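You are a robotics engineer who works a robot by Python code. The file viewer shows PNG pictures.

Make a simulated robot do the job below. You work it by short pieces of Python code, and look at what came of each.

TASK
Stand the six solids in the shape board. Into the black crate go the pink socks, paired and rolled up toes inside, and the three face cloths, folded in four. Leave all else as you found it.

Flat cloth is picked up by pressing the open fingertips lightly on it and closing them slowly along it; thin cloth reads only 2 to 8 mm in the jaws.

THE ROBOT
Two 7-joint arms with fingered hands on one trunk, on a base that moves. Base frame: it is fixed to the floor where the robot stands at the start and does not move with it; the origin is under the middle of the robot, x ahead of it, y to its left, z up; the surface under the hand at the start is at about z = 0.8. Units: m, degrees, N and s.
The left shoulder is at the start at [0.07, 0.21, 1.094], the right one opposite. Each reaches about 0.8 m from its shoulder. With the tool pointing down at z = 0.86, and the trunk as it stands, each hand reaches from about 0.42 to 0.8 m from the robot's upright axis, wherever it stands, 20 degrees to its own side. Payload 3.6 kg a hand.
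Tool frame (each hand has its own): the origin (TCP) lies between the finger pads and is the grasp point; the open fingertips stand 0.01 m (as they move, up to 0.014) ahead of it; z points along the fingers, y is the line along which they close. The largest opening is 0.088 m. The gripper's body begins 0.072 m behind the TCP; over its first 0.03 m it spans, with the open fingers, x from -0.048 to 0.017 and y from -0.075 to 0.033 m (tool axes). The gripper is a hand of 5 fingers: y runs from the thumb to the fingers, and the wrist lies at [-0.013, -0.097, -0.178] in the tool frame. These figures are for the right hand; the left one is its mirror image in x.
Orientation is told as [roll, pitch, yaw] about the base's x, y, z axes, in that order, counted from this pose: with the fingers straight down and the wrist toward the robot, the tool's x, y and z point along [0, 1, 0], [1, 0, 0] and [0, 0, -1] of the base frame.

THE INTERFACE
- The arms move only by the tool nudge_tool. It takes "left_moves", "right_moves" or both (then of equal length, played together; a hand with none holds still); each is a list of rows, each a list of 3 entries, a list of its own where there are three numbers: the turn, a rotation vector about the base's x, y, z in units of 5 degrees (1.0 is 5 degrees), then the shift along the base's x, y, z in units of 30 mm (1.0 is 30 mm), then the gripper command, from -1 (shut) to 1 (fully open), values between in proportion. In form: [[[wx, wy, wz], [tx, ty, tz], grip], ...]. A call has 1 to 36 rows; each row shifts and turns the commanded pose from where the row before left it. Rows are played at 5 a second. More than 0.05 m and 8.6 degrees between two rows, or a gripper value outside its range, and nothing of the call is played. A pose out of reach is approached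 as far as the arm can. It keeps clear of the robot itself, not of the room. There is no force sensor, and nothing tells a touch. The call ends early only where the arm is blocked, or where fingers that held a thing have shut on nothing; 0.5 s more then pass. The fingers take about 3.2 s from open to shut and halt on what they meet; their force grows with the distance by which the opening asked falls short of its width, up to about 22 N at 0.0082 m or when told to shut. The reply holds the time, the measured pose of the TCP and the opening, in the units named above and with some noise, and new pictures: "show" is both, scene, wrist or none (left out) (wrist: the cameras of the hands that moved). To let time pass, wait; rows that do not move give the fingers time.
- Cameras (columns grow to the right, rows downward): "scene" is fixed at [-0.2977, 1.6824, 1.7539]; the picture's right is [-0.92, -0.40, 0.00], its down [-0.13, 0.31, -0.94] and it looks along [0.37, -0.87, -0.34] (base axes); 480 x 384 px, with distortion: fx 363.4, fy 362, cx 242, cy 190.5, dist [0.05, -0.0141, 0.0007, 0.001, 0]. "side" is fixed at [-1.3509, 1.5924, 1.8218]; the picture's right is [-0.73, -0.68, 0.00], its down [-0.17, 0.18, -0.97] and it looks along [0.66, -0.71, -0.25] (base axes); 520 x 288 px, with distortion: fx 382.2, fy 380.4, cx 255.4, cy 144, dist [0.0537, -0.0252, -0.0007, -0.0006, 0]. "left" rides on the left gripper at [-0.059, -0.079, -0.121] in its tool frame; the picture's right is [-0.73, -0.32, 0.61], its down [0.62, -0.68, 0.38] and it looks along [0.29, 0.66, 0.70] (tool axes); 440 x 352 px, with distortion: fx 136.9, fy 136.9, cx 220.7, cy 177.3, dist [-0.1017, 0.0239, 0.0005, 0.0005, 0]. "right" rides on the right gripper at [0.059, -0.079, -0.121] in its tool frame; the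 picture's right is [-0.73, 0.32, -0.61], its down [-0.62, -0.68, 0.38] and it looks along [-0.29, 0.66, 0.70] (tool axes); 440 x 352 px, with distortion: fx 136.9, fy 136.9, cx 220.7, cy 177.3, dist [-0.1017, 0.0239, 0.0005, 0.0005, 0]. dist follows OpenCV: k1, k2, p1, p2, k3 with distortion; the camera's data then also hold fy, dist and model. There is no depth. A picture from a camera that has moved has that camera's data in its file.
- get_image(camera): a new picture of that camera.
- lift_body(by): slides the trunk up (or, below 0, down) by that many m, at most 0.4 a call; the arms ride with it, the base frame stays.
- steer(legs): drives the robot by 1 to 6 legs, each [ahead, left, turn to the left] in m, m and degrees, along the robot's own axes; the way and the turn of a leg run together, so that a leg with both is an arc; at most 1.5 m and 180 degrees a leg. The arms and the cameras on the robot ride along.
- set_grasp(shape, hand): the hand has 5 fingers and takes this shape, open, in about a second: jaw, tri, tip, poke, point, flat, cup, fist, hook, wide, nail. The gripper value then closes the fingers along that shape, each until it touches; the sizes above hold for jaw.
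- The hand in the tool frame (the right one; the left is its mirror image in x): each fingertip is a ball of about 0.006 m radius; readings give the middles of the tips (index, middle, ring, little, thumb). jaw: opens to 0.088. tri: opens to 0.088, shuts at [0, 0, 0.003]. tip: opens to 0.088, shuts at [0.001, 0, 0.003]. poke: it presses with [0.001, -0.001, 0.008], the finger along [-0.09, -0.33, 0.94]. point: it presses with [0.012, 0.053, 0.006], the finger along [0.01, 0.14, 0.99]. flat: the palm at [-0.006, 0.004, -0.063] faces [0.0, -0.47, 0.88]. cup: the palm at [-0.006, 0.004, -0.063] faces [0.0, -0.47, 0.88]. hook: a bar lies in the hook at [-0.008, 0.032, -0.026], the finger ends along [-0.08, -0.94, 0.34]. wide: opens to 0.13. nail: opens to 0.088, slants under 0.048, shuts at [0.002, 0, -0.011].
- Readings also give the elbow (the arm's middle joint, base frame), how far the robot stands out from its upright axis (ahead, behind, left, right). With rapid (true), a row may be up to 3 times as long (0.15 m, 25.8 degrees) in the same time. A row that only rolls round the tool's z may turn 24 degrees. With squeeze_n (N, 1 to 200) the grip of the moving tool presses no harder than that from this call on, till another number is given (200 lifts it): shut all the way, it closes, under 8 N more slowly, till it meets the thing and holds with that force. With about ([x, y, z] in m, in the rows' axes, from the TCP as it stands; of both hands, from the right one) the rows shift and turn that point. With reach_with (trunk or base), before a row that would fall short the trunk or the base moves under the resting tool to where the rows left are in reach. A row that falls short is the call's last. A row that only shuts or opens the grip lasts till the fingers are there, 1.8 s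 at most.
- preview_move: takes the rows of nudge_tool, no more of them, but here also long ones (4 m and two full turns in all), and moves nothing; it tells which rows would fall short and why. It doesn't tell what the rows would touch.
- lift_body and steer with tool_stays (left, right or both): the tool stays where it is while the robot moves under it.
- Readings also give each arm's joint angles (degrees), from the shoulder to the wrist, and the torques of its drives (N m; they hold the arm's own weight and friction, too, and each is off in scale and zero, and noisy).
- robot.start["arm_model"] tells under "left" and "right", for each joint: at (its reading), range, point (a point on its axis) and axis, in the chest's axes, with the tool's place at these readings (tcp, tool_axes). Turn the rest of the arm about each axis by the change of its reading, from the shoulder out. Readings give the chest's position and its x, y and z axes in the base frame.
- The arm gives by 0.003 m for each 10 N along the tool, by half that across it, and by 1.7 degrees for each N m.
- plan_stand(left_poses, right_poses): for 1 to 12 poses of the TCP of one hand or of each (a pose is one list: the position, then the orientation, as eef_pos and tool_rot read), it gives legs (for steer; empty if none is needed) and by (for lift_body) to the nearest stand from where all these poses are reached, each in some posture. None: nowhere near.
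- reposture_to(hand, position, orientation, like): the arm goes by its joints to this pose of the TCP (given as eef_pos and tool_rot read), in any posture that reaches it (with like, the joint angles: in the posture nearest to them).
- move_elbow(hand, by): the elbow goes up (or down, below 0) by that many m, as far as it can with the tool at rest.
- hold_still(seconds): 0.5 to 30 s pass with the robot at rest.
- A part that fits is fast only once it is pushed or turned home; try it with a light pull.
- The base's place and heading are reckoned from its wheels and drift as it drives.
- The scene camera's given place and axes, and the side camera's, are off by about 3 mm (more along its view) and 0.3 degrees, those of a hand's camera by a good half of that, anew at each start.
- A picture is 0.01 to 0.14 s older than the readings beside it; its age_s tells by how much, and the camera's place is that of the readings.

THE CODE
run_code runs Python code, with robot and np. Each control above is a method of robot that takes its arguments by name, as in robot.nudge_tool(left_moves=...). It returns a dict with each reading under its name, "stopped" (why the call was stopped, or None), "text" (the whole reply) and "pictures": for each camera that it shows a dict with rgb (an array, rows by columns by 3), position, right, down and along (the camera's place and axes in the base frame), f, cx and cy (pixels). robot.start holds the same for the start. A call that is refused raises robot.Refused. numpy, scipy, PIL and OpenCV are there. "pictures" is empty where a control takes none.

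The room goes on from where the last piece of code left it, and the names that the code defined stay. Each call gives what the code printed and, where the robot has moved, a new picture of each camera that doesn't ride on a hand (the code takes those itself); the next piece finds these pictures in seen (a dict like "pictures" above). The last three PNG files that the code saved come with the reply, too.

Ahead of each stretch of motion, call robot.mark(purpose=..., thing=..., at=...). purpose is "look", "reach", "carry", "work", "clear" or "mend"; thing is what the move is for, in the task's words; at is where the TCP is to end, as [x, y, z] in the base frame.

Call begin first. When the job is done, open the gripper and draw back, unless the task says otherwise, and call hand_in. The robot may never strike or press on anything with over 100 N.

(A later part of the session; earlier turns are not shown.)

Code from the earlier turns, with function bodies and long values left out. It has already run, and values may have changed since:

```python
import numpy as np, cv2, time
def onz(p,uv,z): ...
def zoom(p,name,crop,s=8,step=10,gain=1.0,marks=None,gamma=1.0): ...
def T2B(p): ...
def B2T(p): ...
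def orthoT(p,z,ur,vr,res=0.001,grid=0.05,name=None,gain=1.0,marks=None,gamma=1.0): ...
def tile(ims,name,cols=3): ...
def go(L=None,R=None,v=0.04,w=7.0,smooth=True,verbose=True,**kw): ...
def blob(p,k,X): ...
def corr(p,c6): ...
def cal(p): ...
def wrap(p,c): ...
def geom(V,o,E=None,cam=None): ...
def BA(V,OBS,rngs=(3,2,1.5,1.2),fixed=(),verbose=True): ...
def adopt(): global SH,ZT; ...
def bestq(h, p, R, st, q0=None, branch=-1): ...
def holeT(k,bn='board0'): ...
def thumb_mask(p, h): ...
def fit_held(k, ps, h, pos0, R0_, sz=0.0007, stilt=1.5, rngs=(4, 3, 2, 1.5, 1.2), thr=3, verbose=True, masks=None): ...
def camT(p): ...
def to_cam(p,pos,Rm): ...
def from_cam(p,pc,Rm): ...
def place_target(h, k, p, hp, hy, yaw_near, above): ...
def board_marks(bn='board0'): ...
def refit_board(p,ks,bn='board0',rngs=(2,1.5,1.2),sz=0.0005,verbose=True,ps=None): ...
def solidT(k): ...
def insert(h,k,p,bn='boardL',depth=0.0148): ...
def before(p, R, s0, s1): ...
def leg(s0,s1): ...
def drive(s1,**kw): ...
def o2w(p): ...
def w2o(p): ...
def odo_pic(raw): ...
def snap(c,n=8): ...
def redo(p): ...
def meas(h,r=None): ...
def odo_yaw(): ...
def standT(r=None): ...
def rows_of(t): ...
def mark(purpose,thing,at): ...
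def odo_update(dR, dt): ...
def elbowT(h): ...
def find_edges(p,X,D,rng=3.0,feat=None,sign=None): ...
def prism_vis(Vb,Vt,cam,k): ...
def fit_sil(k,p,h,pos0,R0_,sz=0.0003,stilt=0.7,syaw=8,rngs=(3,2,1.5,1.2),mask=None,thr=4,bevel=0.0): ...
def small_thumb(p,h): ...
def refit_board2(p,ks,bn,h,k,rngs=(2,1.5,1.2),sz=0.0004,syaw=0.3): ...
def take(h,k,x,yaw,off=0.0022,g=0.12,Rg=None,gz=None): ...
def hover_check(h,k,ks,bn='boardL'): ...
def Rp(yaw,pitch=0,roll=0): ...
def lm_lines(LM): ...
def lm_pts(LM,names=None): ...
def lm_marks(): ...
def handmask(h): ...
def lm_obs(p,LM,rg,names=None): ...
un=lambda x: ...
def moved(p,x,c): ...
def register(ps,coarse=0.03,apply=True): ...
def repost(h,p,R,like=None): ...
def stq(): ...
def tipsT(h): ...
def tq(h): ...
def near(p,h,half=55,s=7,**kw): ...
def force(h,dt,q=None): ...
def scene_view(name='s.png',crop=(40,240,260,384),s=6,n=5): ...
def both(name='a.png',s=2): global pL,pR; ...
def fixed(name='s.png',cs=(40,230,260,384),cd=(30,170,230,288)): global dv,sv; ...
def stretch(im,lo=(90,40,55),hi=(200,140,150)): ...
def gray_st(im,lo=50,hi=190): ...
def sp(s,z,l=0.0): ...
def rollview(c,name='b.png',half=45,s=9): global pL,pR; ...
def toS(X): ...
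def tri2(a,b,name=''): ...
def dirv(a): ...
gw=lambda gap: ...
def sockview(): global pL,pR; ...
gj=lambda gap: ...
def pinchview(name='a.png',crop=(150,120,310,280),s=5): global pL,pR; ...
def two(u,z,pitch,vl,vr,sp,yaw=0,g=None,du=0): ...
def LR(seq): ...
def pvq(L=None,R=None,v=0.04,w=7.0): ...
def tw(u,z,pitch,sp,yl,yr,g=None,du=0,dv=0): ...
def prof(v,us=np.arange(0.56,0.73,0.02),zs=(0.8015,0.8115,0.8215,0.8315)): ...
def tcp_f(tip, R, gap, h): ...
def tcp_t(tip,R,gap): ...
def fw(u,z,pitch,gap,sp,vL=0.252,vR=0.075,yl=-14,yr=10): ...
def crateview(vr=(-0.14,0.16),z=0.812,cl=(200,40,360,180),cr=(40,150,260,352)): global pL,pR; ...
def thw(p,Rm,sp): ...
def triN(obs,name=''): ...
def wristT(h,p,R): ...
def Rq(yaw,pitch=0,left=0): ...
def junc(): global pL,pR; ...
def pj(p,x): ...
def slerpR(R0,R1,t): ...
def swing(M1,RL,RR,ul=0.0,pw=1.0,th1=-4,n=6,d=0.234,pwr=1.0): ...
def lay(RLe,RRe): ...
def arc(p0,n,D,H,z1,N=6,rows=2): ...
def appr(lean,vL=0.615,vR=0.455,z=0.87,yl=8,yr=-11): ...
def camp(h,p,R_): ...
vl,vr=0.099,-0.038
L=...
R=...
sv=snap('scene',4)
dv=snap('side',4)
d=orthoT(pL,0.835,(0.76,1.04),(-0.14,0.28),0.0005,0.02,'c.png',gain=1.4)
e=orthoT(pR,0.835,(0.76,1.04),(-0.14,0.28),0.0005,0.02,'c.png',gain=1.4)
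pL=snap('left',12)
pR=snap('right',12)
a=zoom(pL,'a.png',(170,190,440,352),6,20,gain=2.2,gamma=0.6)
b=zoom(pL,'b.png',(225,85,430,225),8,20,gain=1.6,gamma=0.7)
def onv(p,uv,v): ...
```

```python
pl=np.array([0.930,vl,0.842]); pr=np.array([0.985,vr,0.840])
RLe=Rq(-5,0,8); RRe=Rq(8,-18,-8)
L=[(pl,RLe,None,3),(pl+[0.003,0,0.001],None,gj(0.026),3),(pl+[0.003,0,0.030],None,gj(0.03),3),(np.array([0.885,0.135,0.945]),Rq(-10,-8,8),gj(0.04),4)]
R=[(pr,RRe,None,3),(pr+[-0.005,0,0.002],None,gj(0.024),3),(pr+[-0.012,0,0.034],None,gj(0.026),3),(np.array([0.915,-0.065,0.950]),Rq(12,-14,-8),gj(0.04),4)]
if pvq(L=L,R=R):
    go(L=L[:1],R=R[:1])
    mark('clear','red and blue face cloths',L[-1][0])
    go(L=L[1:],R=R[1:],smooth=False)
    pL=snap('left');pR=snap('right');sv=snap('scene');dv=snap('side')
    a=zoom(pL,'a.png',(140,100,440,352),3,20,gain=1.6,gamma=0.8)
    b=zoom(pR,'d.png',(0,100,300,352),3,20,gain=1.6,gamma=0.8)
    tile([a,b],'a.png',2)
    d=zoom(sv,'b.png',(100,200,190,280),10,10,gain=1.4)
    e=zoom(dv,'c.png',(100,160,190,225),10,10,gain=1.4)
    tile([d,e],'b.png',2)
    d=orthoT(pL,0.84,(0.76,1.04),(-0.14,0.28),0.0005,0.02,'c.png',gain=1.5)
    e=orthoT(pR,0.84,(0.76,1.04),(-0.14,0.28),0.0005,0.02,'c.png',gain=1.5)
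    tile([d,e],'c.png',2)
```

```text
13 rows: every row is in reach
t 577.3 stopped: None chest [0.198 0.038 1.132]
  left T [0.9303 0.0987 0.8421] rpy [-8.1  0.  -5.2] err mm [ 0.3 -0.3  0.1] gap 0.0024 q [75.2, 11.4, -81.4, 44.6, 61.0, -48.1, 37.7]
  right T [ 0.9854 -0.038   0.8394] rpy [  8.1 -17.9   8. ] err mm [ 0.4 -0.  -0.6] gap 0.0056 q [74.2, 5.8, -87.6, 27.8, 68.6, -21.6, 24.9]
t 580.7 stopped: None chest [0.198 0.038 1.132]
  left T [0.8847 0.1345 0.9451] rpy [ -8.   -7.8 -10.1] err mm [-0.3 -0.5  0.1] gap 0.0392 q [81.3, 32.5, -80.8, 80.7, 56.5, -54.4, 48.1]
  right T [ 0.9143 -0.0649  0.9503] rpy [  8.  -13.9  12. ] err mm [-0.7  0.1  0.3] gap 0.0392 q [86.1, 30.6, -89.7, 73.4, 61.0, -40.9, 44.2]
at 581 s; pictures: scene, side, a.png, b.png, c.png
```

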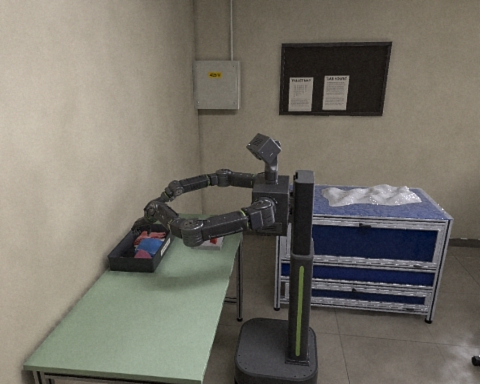

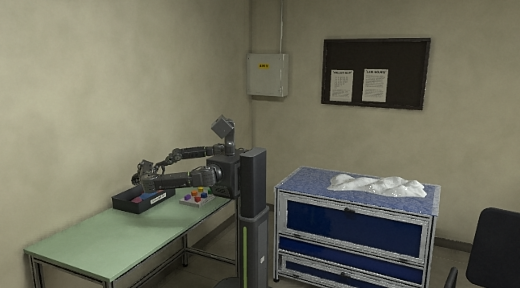

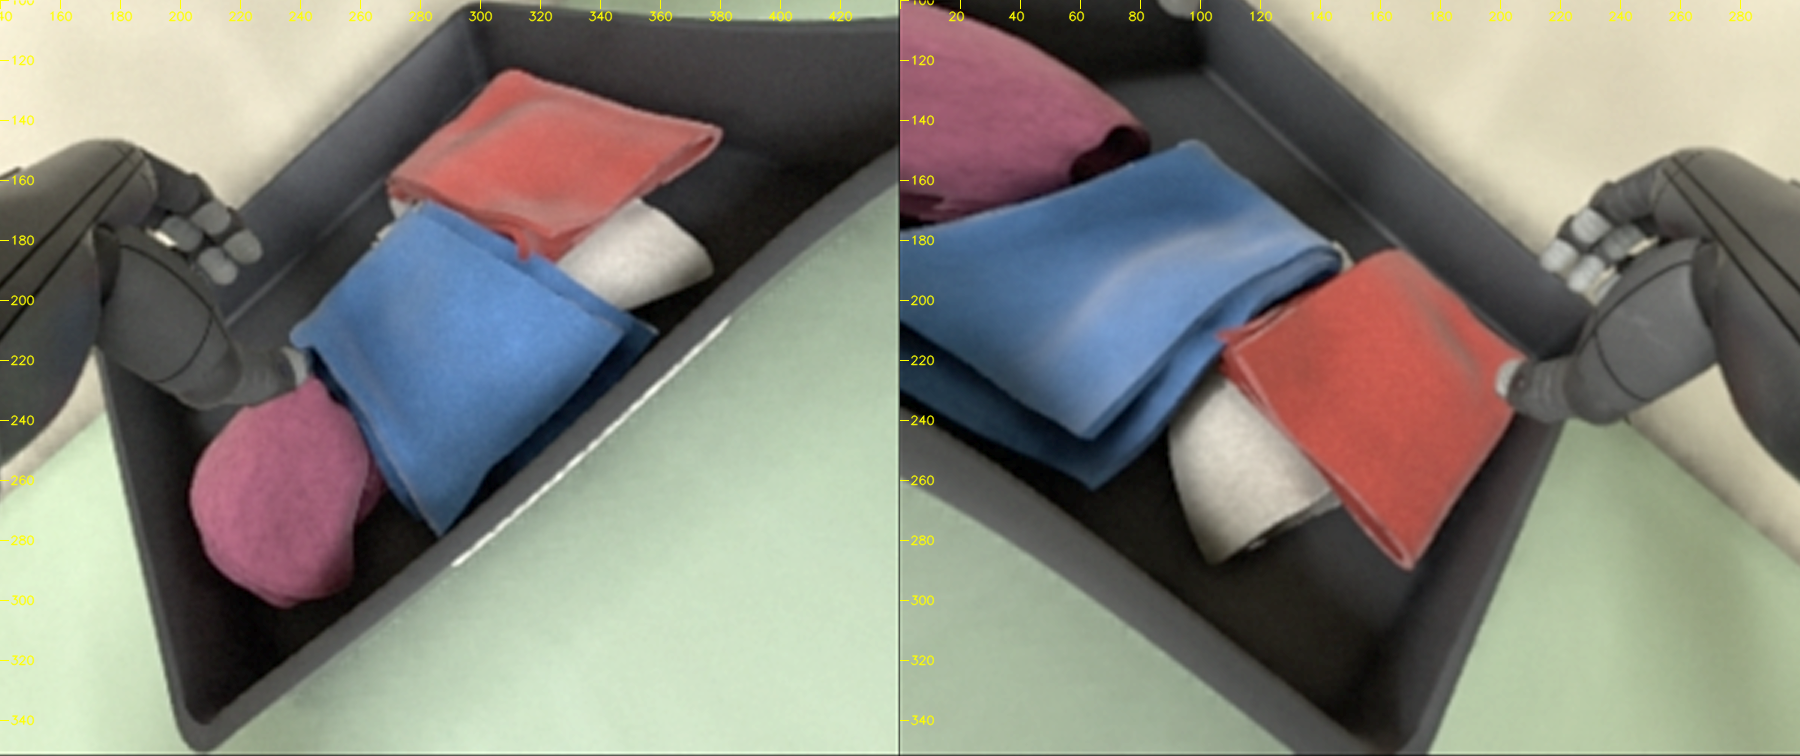

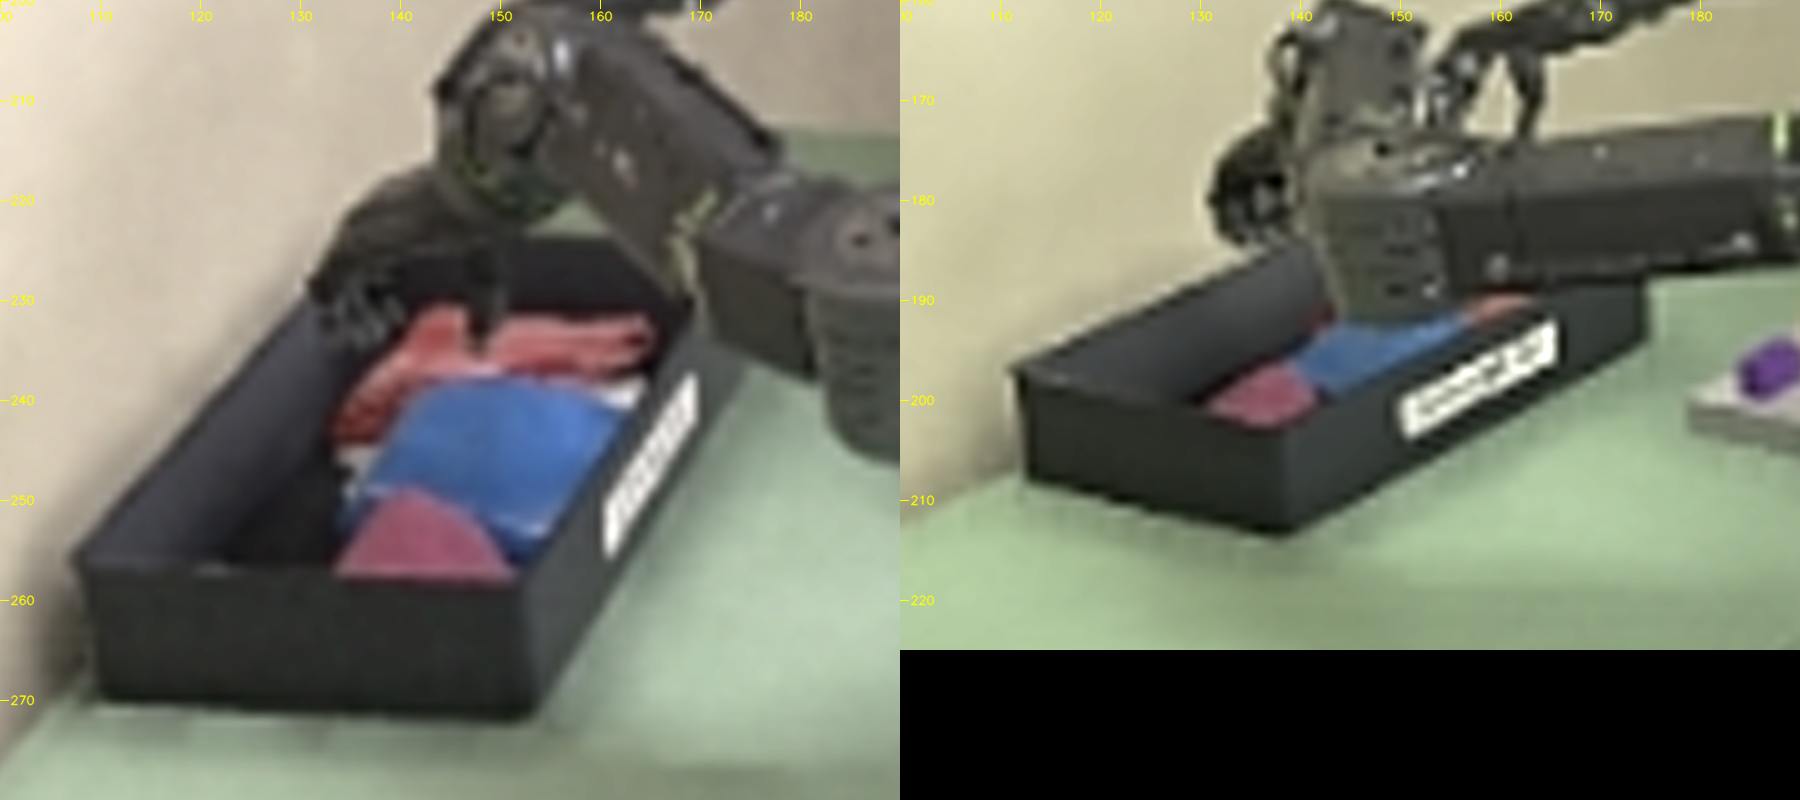

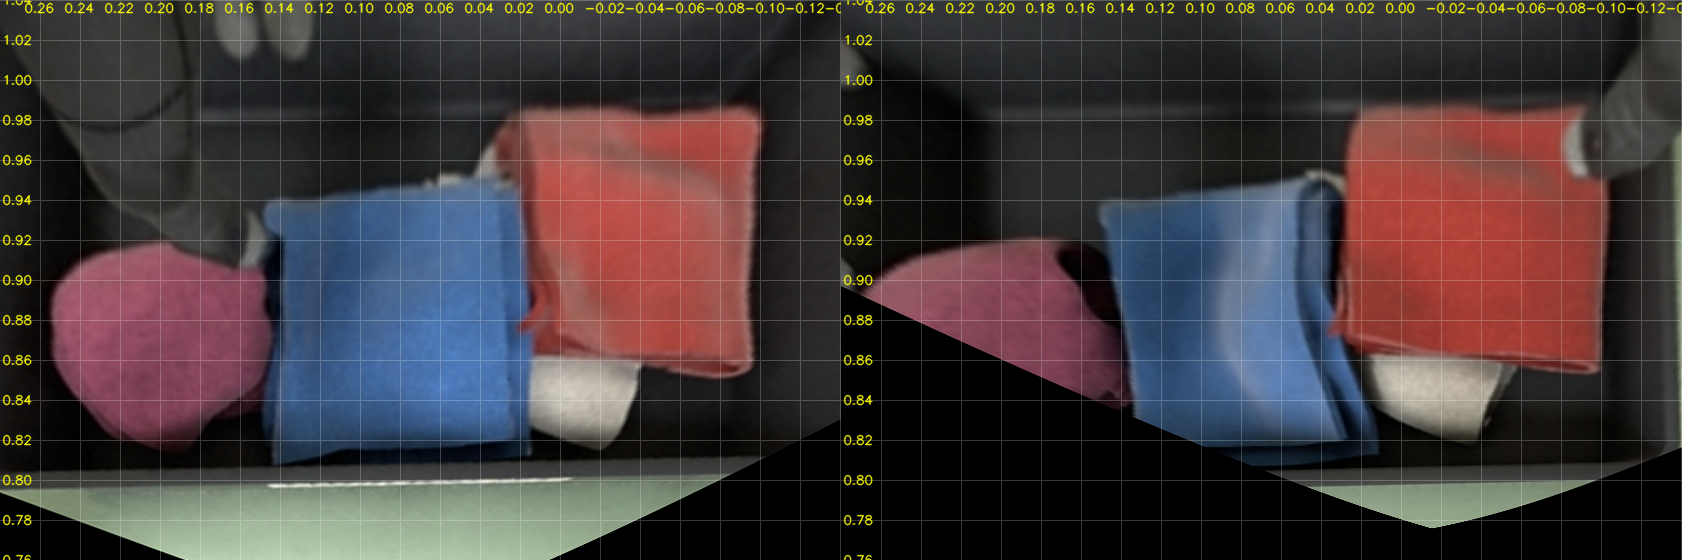

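```python
pL=snap('left',16);pR=snap('right',16);sv=snap('scene',24);dv=snap('side',16)
a=zoom(pL,'a.png',(255,110,395,215),11,10,gain=1.6,gamma=0.7)
b=zoom(pR,'b.png',(75,170,225,300),9,10,gain=1.8,gamma=0.65)
c=zoom(sv,'c.png',(125,220,175,262),26,5,gain=1.5,gamma=0.8)
triN([(pL,(380,143.5)),(pR,(169.5,289))],'red near outer')
triN([(pL,(311,123)),(pR,(208,221))],'red far outer')
triN([(pL,(270,161)),(pR,(164,183.5))],'red far inner')
triN([(pL,(346.5,209.5)),(pR,(64,246))],'blue top near inner')
triN([(pL,(358.5,210.5)),(pR,(64.5,263))],'blue 2nd near inner')
triN([(pL,(237,212)),(pR,(97,147))],'blue far outer')
triN([(pL,(315,186)),(pR,(106,212))],'link')
triN([(pL,(377,191)),(pR,(105,287))],'white near right')
```

```text
red near outer [ 0.8569 -0.099   0.8345] [[0.4, 0.1], [0.2, -0.4]]
red far outer [ 0.9721 -0.09    0.8509] [[-0.3, -0.2], [-0.3, 0.4]]
red far inner [0.9824 0.0235 0.8359] [[0.0, 0.0], [0.0, -0.0]]
blue top near inner [0.8214 0.0255 0.8453] [[0.3, 0.2], [0.5, -0.4]]
blue 2nd near inner [0.8138 0.0132 0.834 ] [[0.2, 0.1], [0.3, -0.3]]
blue far outer [0.9327 0.1454 0.8449] [[0.1, 0.1], [0.2, -0.1]]
link [0.8665 0.0277 0.8599] [[0.1, 0.1], [0.1, -0.1]]
white near right [ 0.8201 -0.0349  0.8149] [[-0.7, -0.3], [-0.6, 0.8]]
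at 581 s; pictures: a.png, b.png, c.png
```

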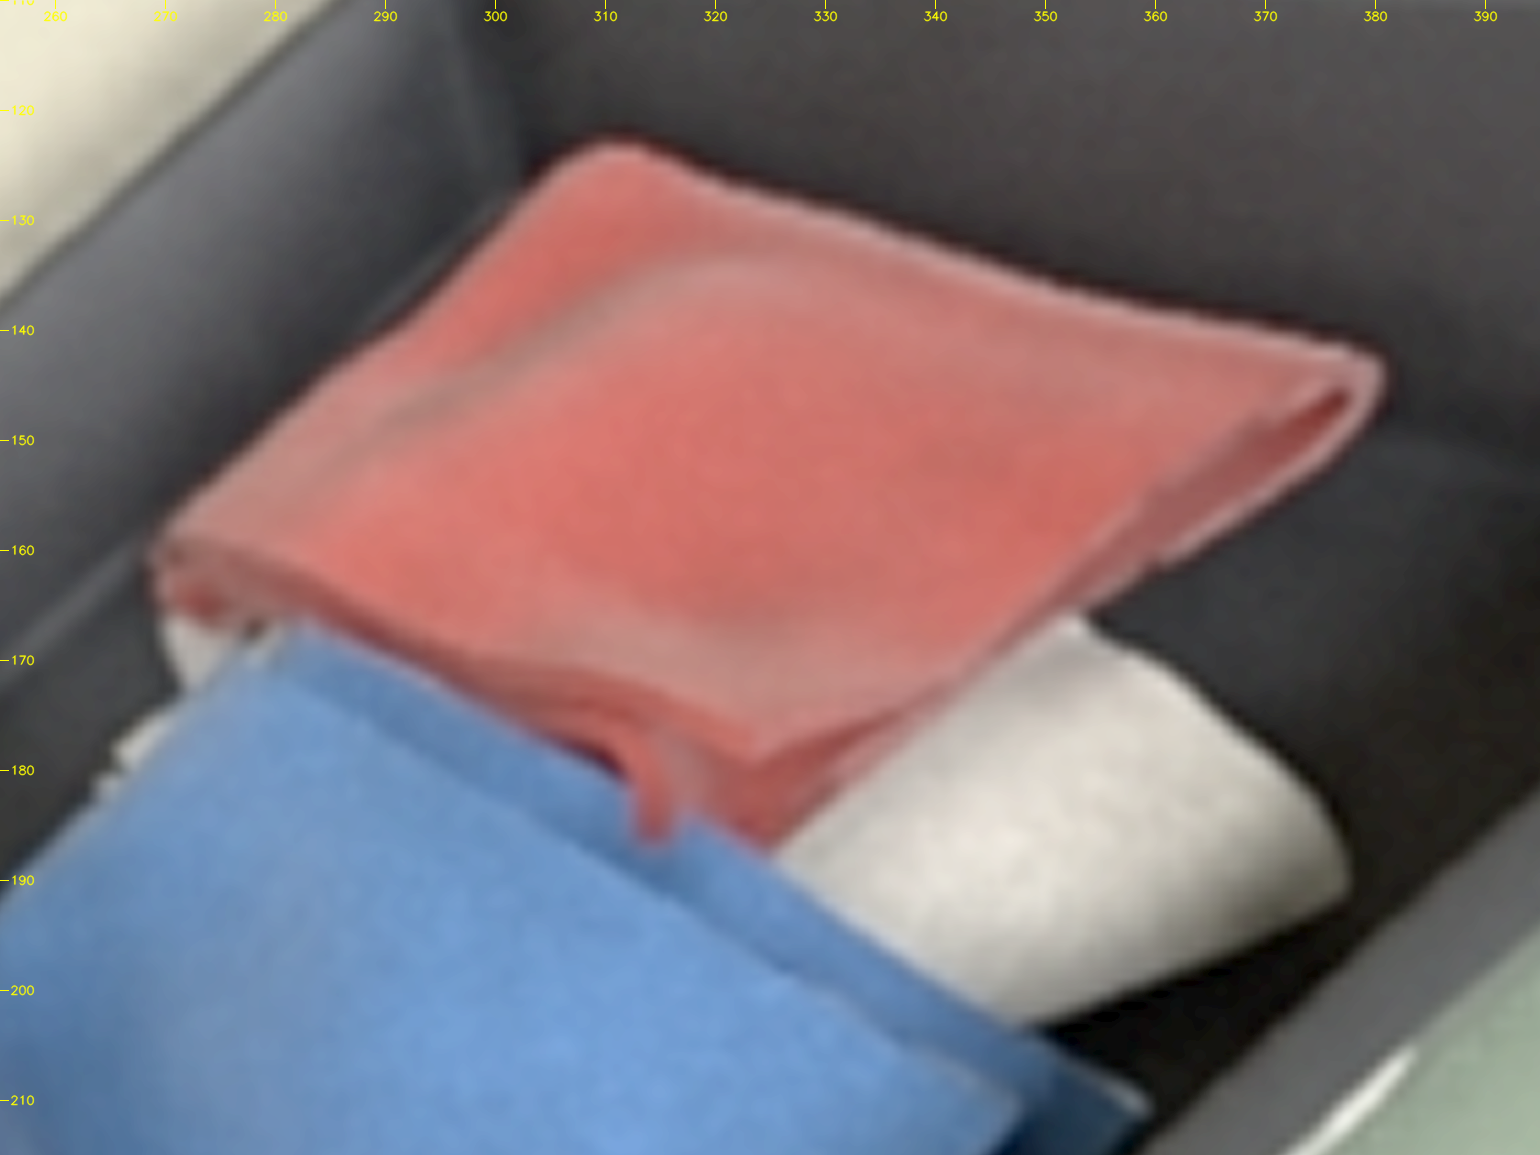

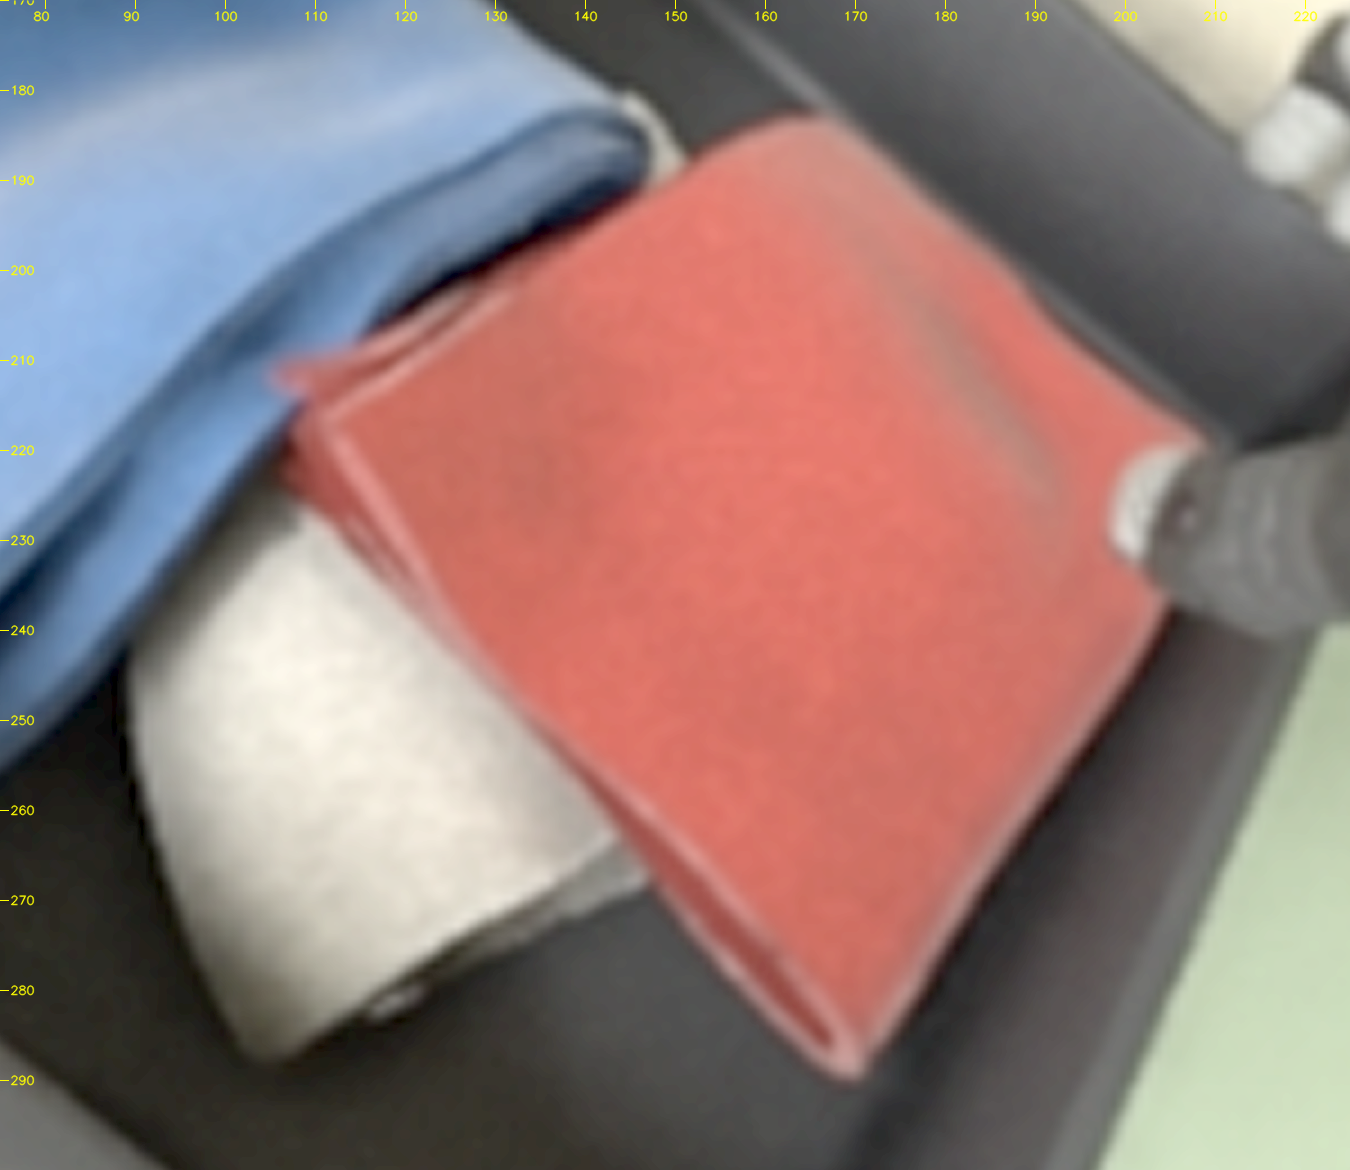

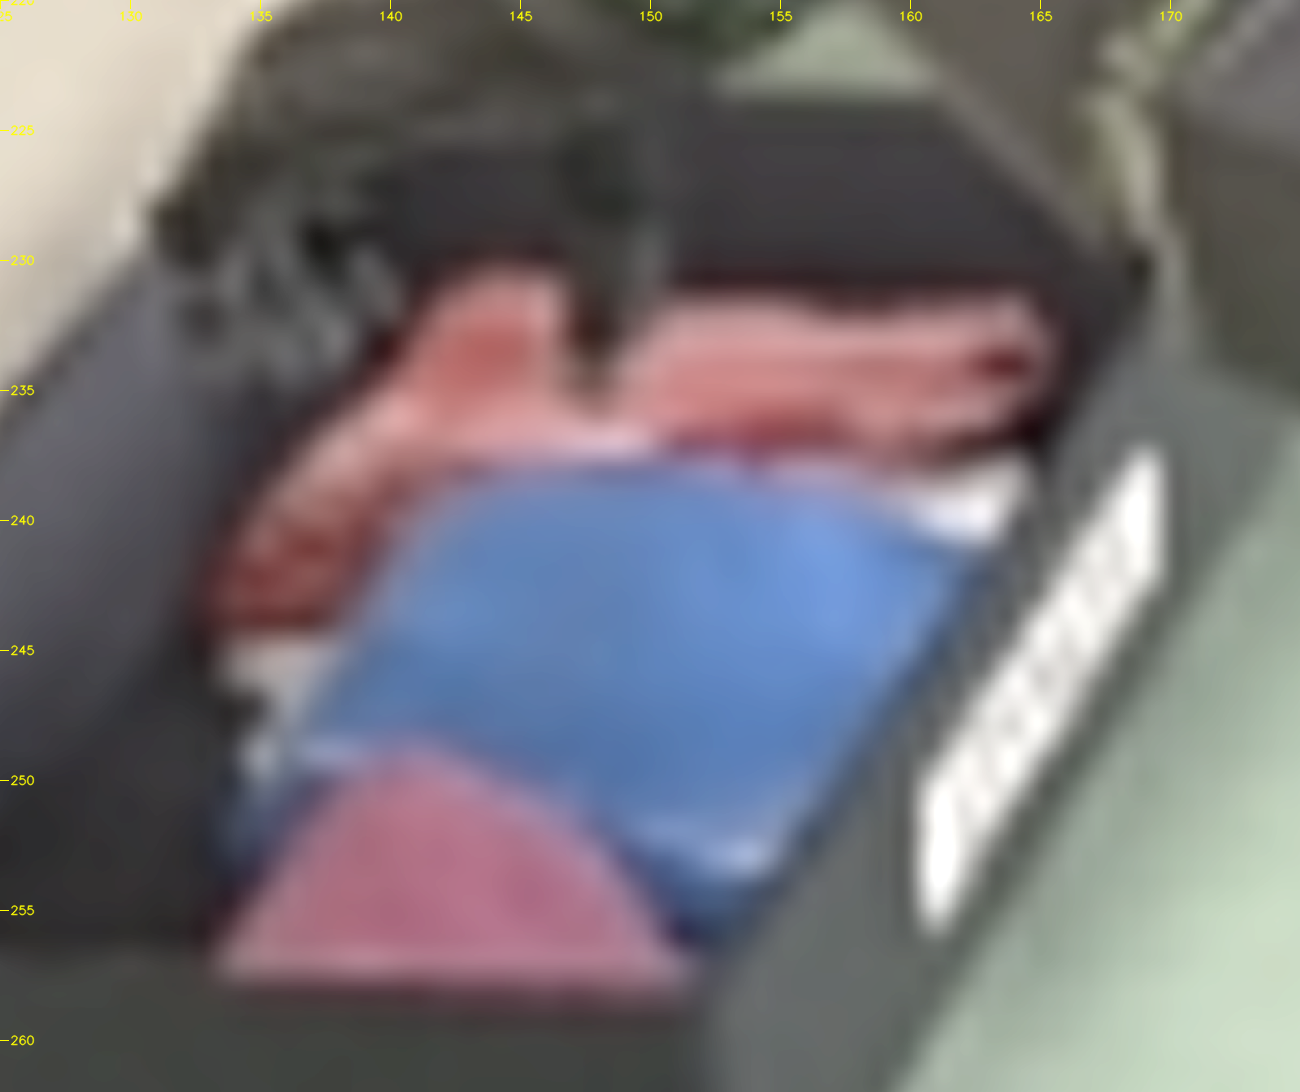

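```python
p_now,R_now=meas('right')
cam_loc=R_now.T@(B2T(pR['position'])-p_now)
ax_loc={k:R_now.T@B2T(pR[k]) for k in ['right','down','along']}
R_old=Rq(24.0,-25.1,-20.0); p_old=np.array([0.672,0.317,1.1334])
old=dict(pR); old['position']=T2B(p_old+R_old@cam_loc)
for k in ax_loc: old[k]=T2B(R_old@ax_loc[k])
print('check crate corner',B2T(onz(old,np.array((214.8,270.5)),0.8792)).round(3))
for uv,z in [((269.5,294.3),0.812),((273.3,295),0.812),((279,292.5),0.818),((316,336),0.82),((268.8,322.5),0.82)]:
    print('before',B2T(onz(old,np.array(uv,float),z)).round(3))
for uv,z in [((263.7,181.5),0.812),((265.3,178),0.812),((269.5,166),0.818),((353,166),0.825)]:
    print('now L',B2T(onz(pL,np.array(uv,float),z)).round(3))
for uv,z in [((144,180),0.812),((147,268),0.81),((143,263),0.825),((116,283),0.81),((89,245),0.82)]:
    print('now R',B2T(onz(pR,np.array(uv,float),z)).round(3))
a=zoom(pL,'a.png',(225,145,305,235),13,5,gain=1.8,gamma=0.65)
b=zoom(pL,'b.png',(195,195,375,310),8,10,gain=2.2,gamma=0.6)
c=zoom(pR,'c.png',(0,110,160,280),8,10,gain=2.2,gamma=0.6)
```

```text
check crate corner [0.797 0.266 0.879]
before [0.926 0.078 0.812]
before [0.935 0.065 0.812]
before [0.955 0.051 0.818]
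before [ 0.926 -0.077  0.82 ]
before [0.844 0.066 0.82 ]
now L [0.971 0.062 0.812]
now L [0.975 0.054 0.812]
now L [0.988 0.027 0.818]
now L [ 0.863 -0.051  0.825]
now R [0.973 0.062 0.812]
now R [ 0.864 -0.06   0.81 ]
now R [ 0.862 -0.05   0.825]
now R [ 0.83  -0.041  0.81 ]
now R [0.838 0.017 0.82 ]
at 581 s; pictures: a.png, b.png, c.png
```

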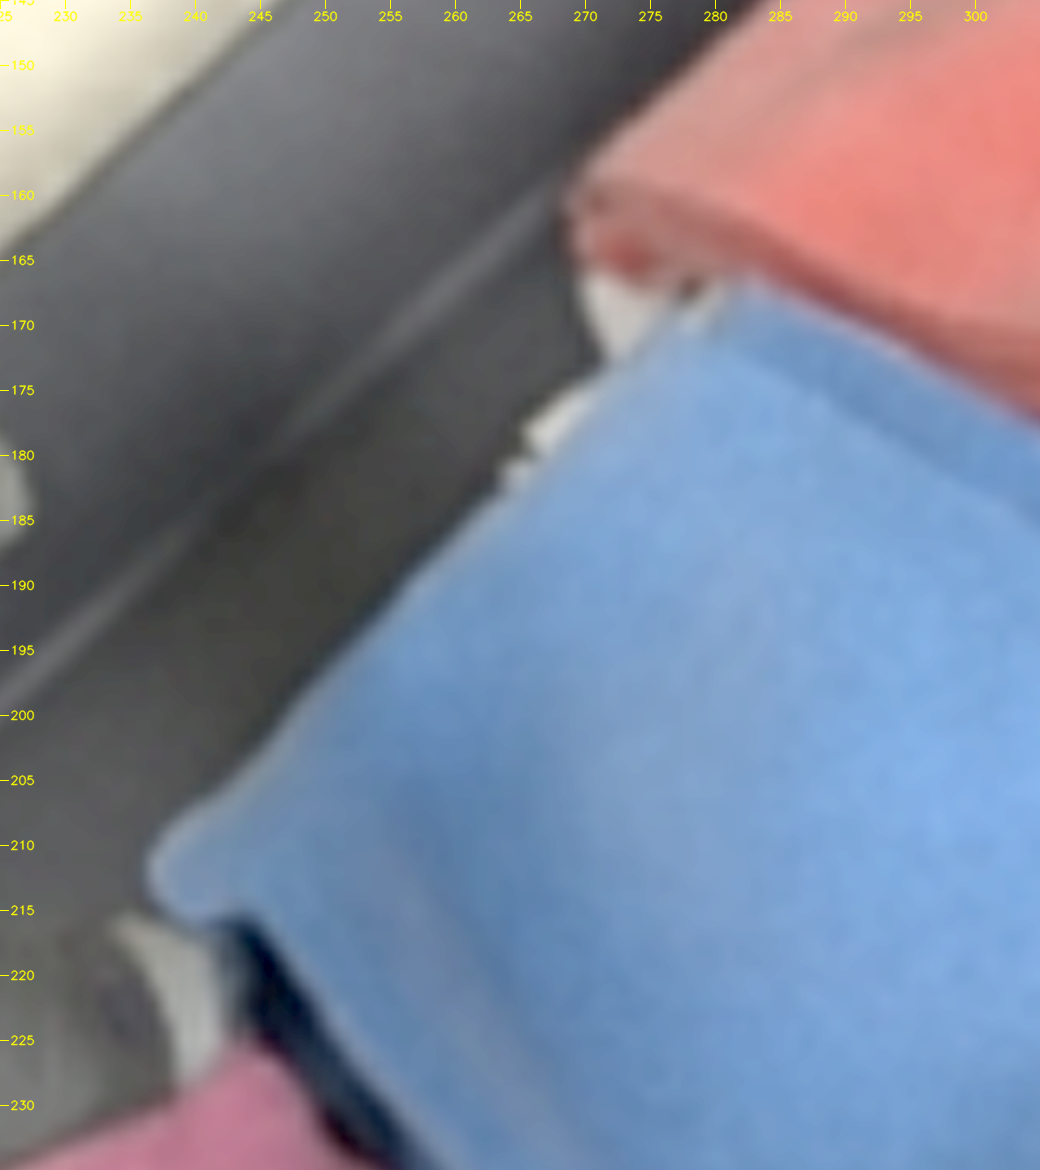

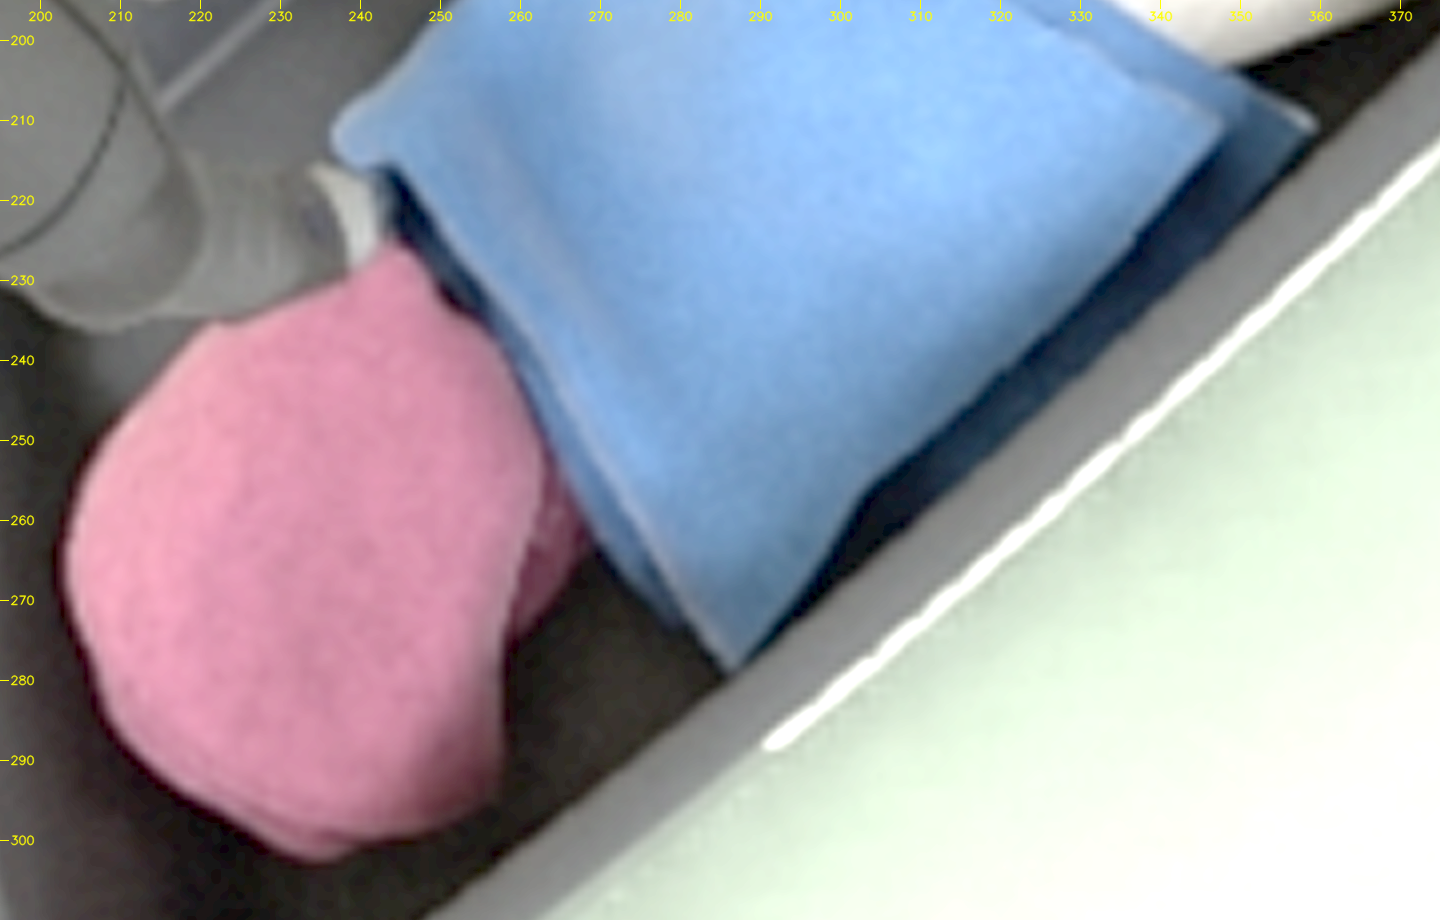

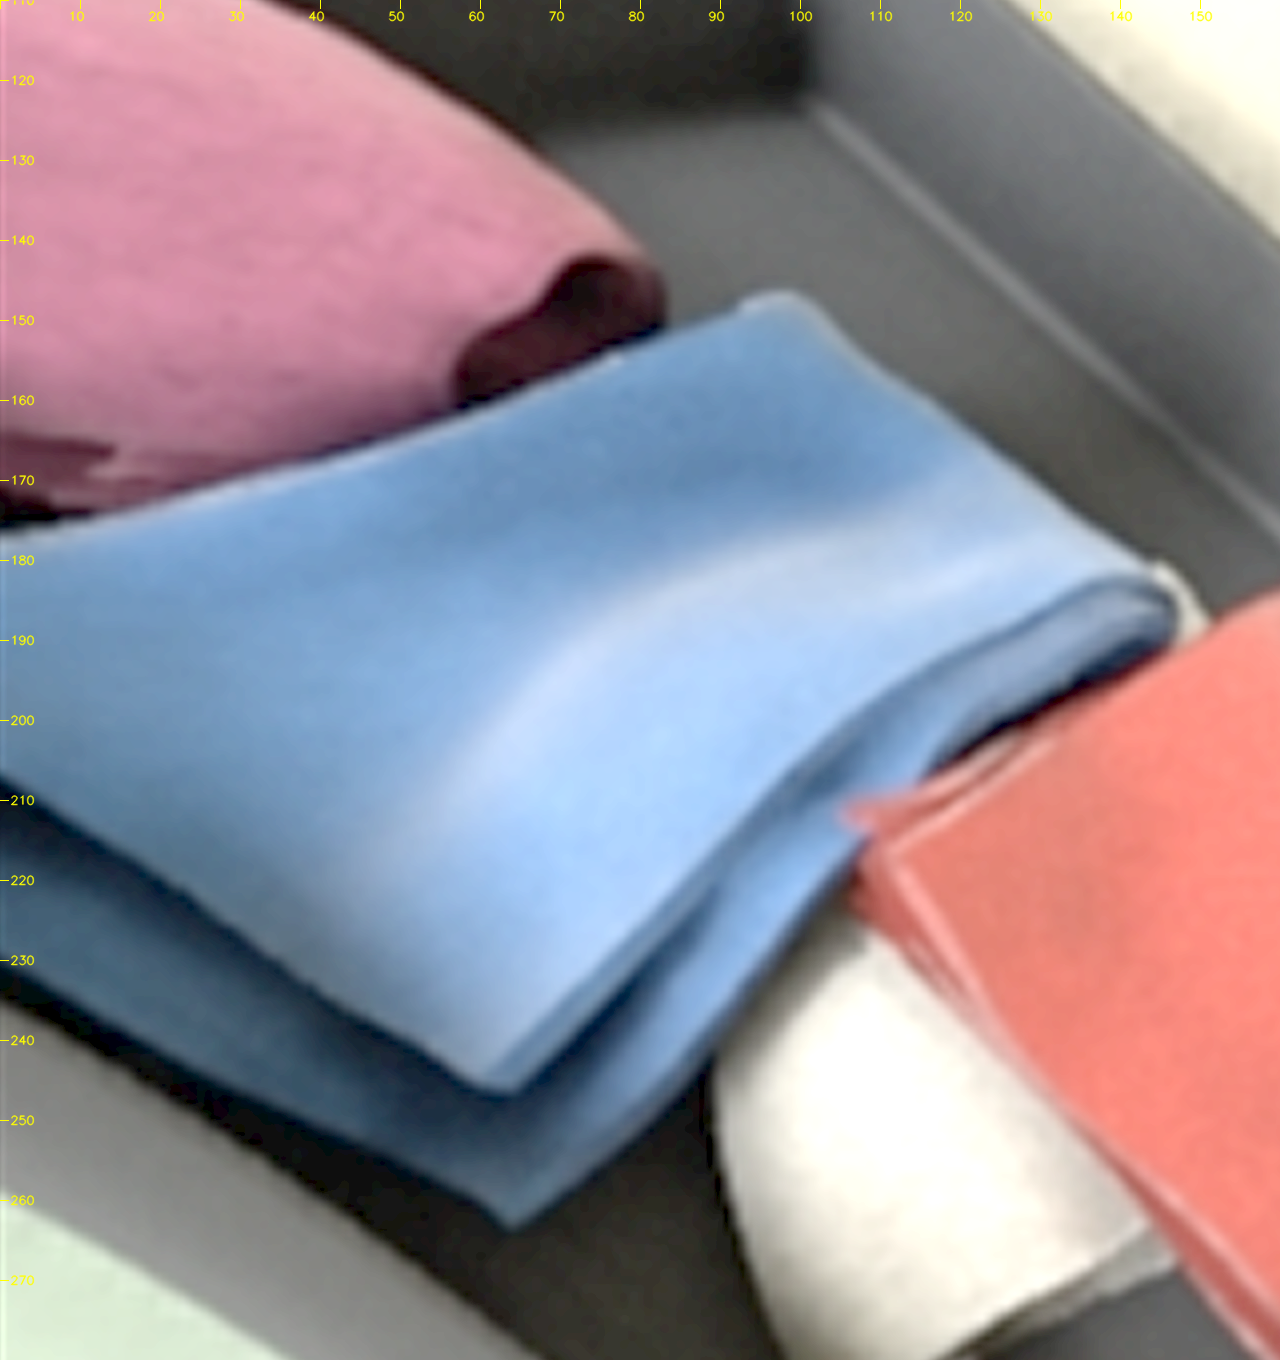

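```python
L=[(np.array([0.80,0.18,0.985]),Rq(-12,-8,6),1,6),(np.array([0.715,0.225,0.995]),Rq(-15,-10,4),1,5)]
R=[(np.array([0.81,-0.10,0.985]),Rq(12,-12,-6),1,6),(np.array([0.715,-0.135,0.995]),Rq(15,-10,-4),1,5)]
if pvq(L=L,R=R):
    mark('clear','black crate',R[-1][0])
    go(L=L,R=R)
    pL2=snap('left',16);pR2=snap('right',16);sv=snap('scene',16);dv=snap('side',12)
    a=zoom(pL2,'a.png',(180,100,440,352),5,20,gain=1.6,gamma=0.75)
    b=zoom(pR2,'b.png',(0,100,260,352),5,20,gain=1.6,gamma=0.75)
    c=zoom(sv,'c.png',(100,195,240,280),11,10,gain=1.4)
```

```text
11 rows: every row is in reach
t 583.7 stopped: None chest [0.197 0.038 1.134]
  left T [0.7151 0.2243 0.9953] rpy [ -4.3 -10.  -14.8] err mm [ 0.1 -0.7  0.3] gap 0.0832 q [82.6, 66.4, -77.7, 127.2, 57.1, -62.0, 54.7]
  right T [ 0.7143 -0.1348  0.9949] rpy [  4.1 -10.1  14.7] err mm [-0.7  0.2 -0.1] gap 0.0832 q [91.2, 64.0, -87.7, 125.8, 57.4, -58.7, 56.5]
at 584 s; pictures: scene, side, a.png, b.png, c.png
```

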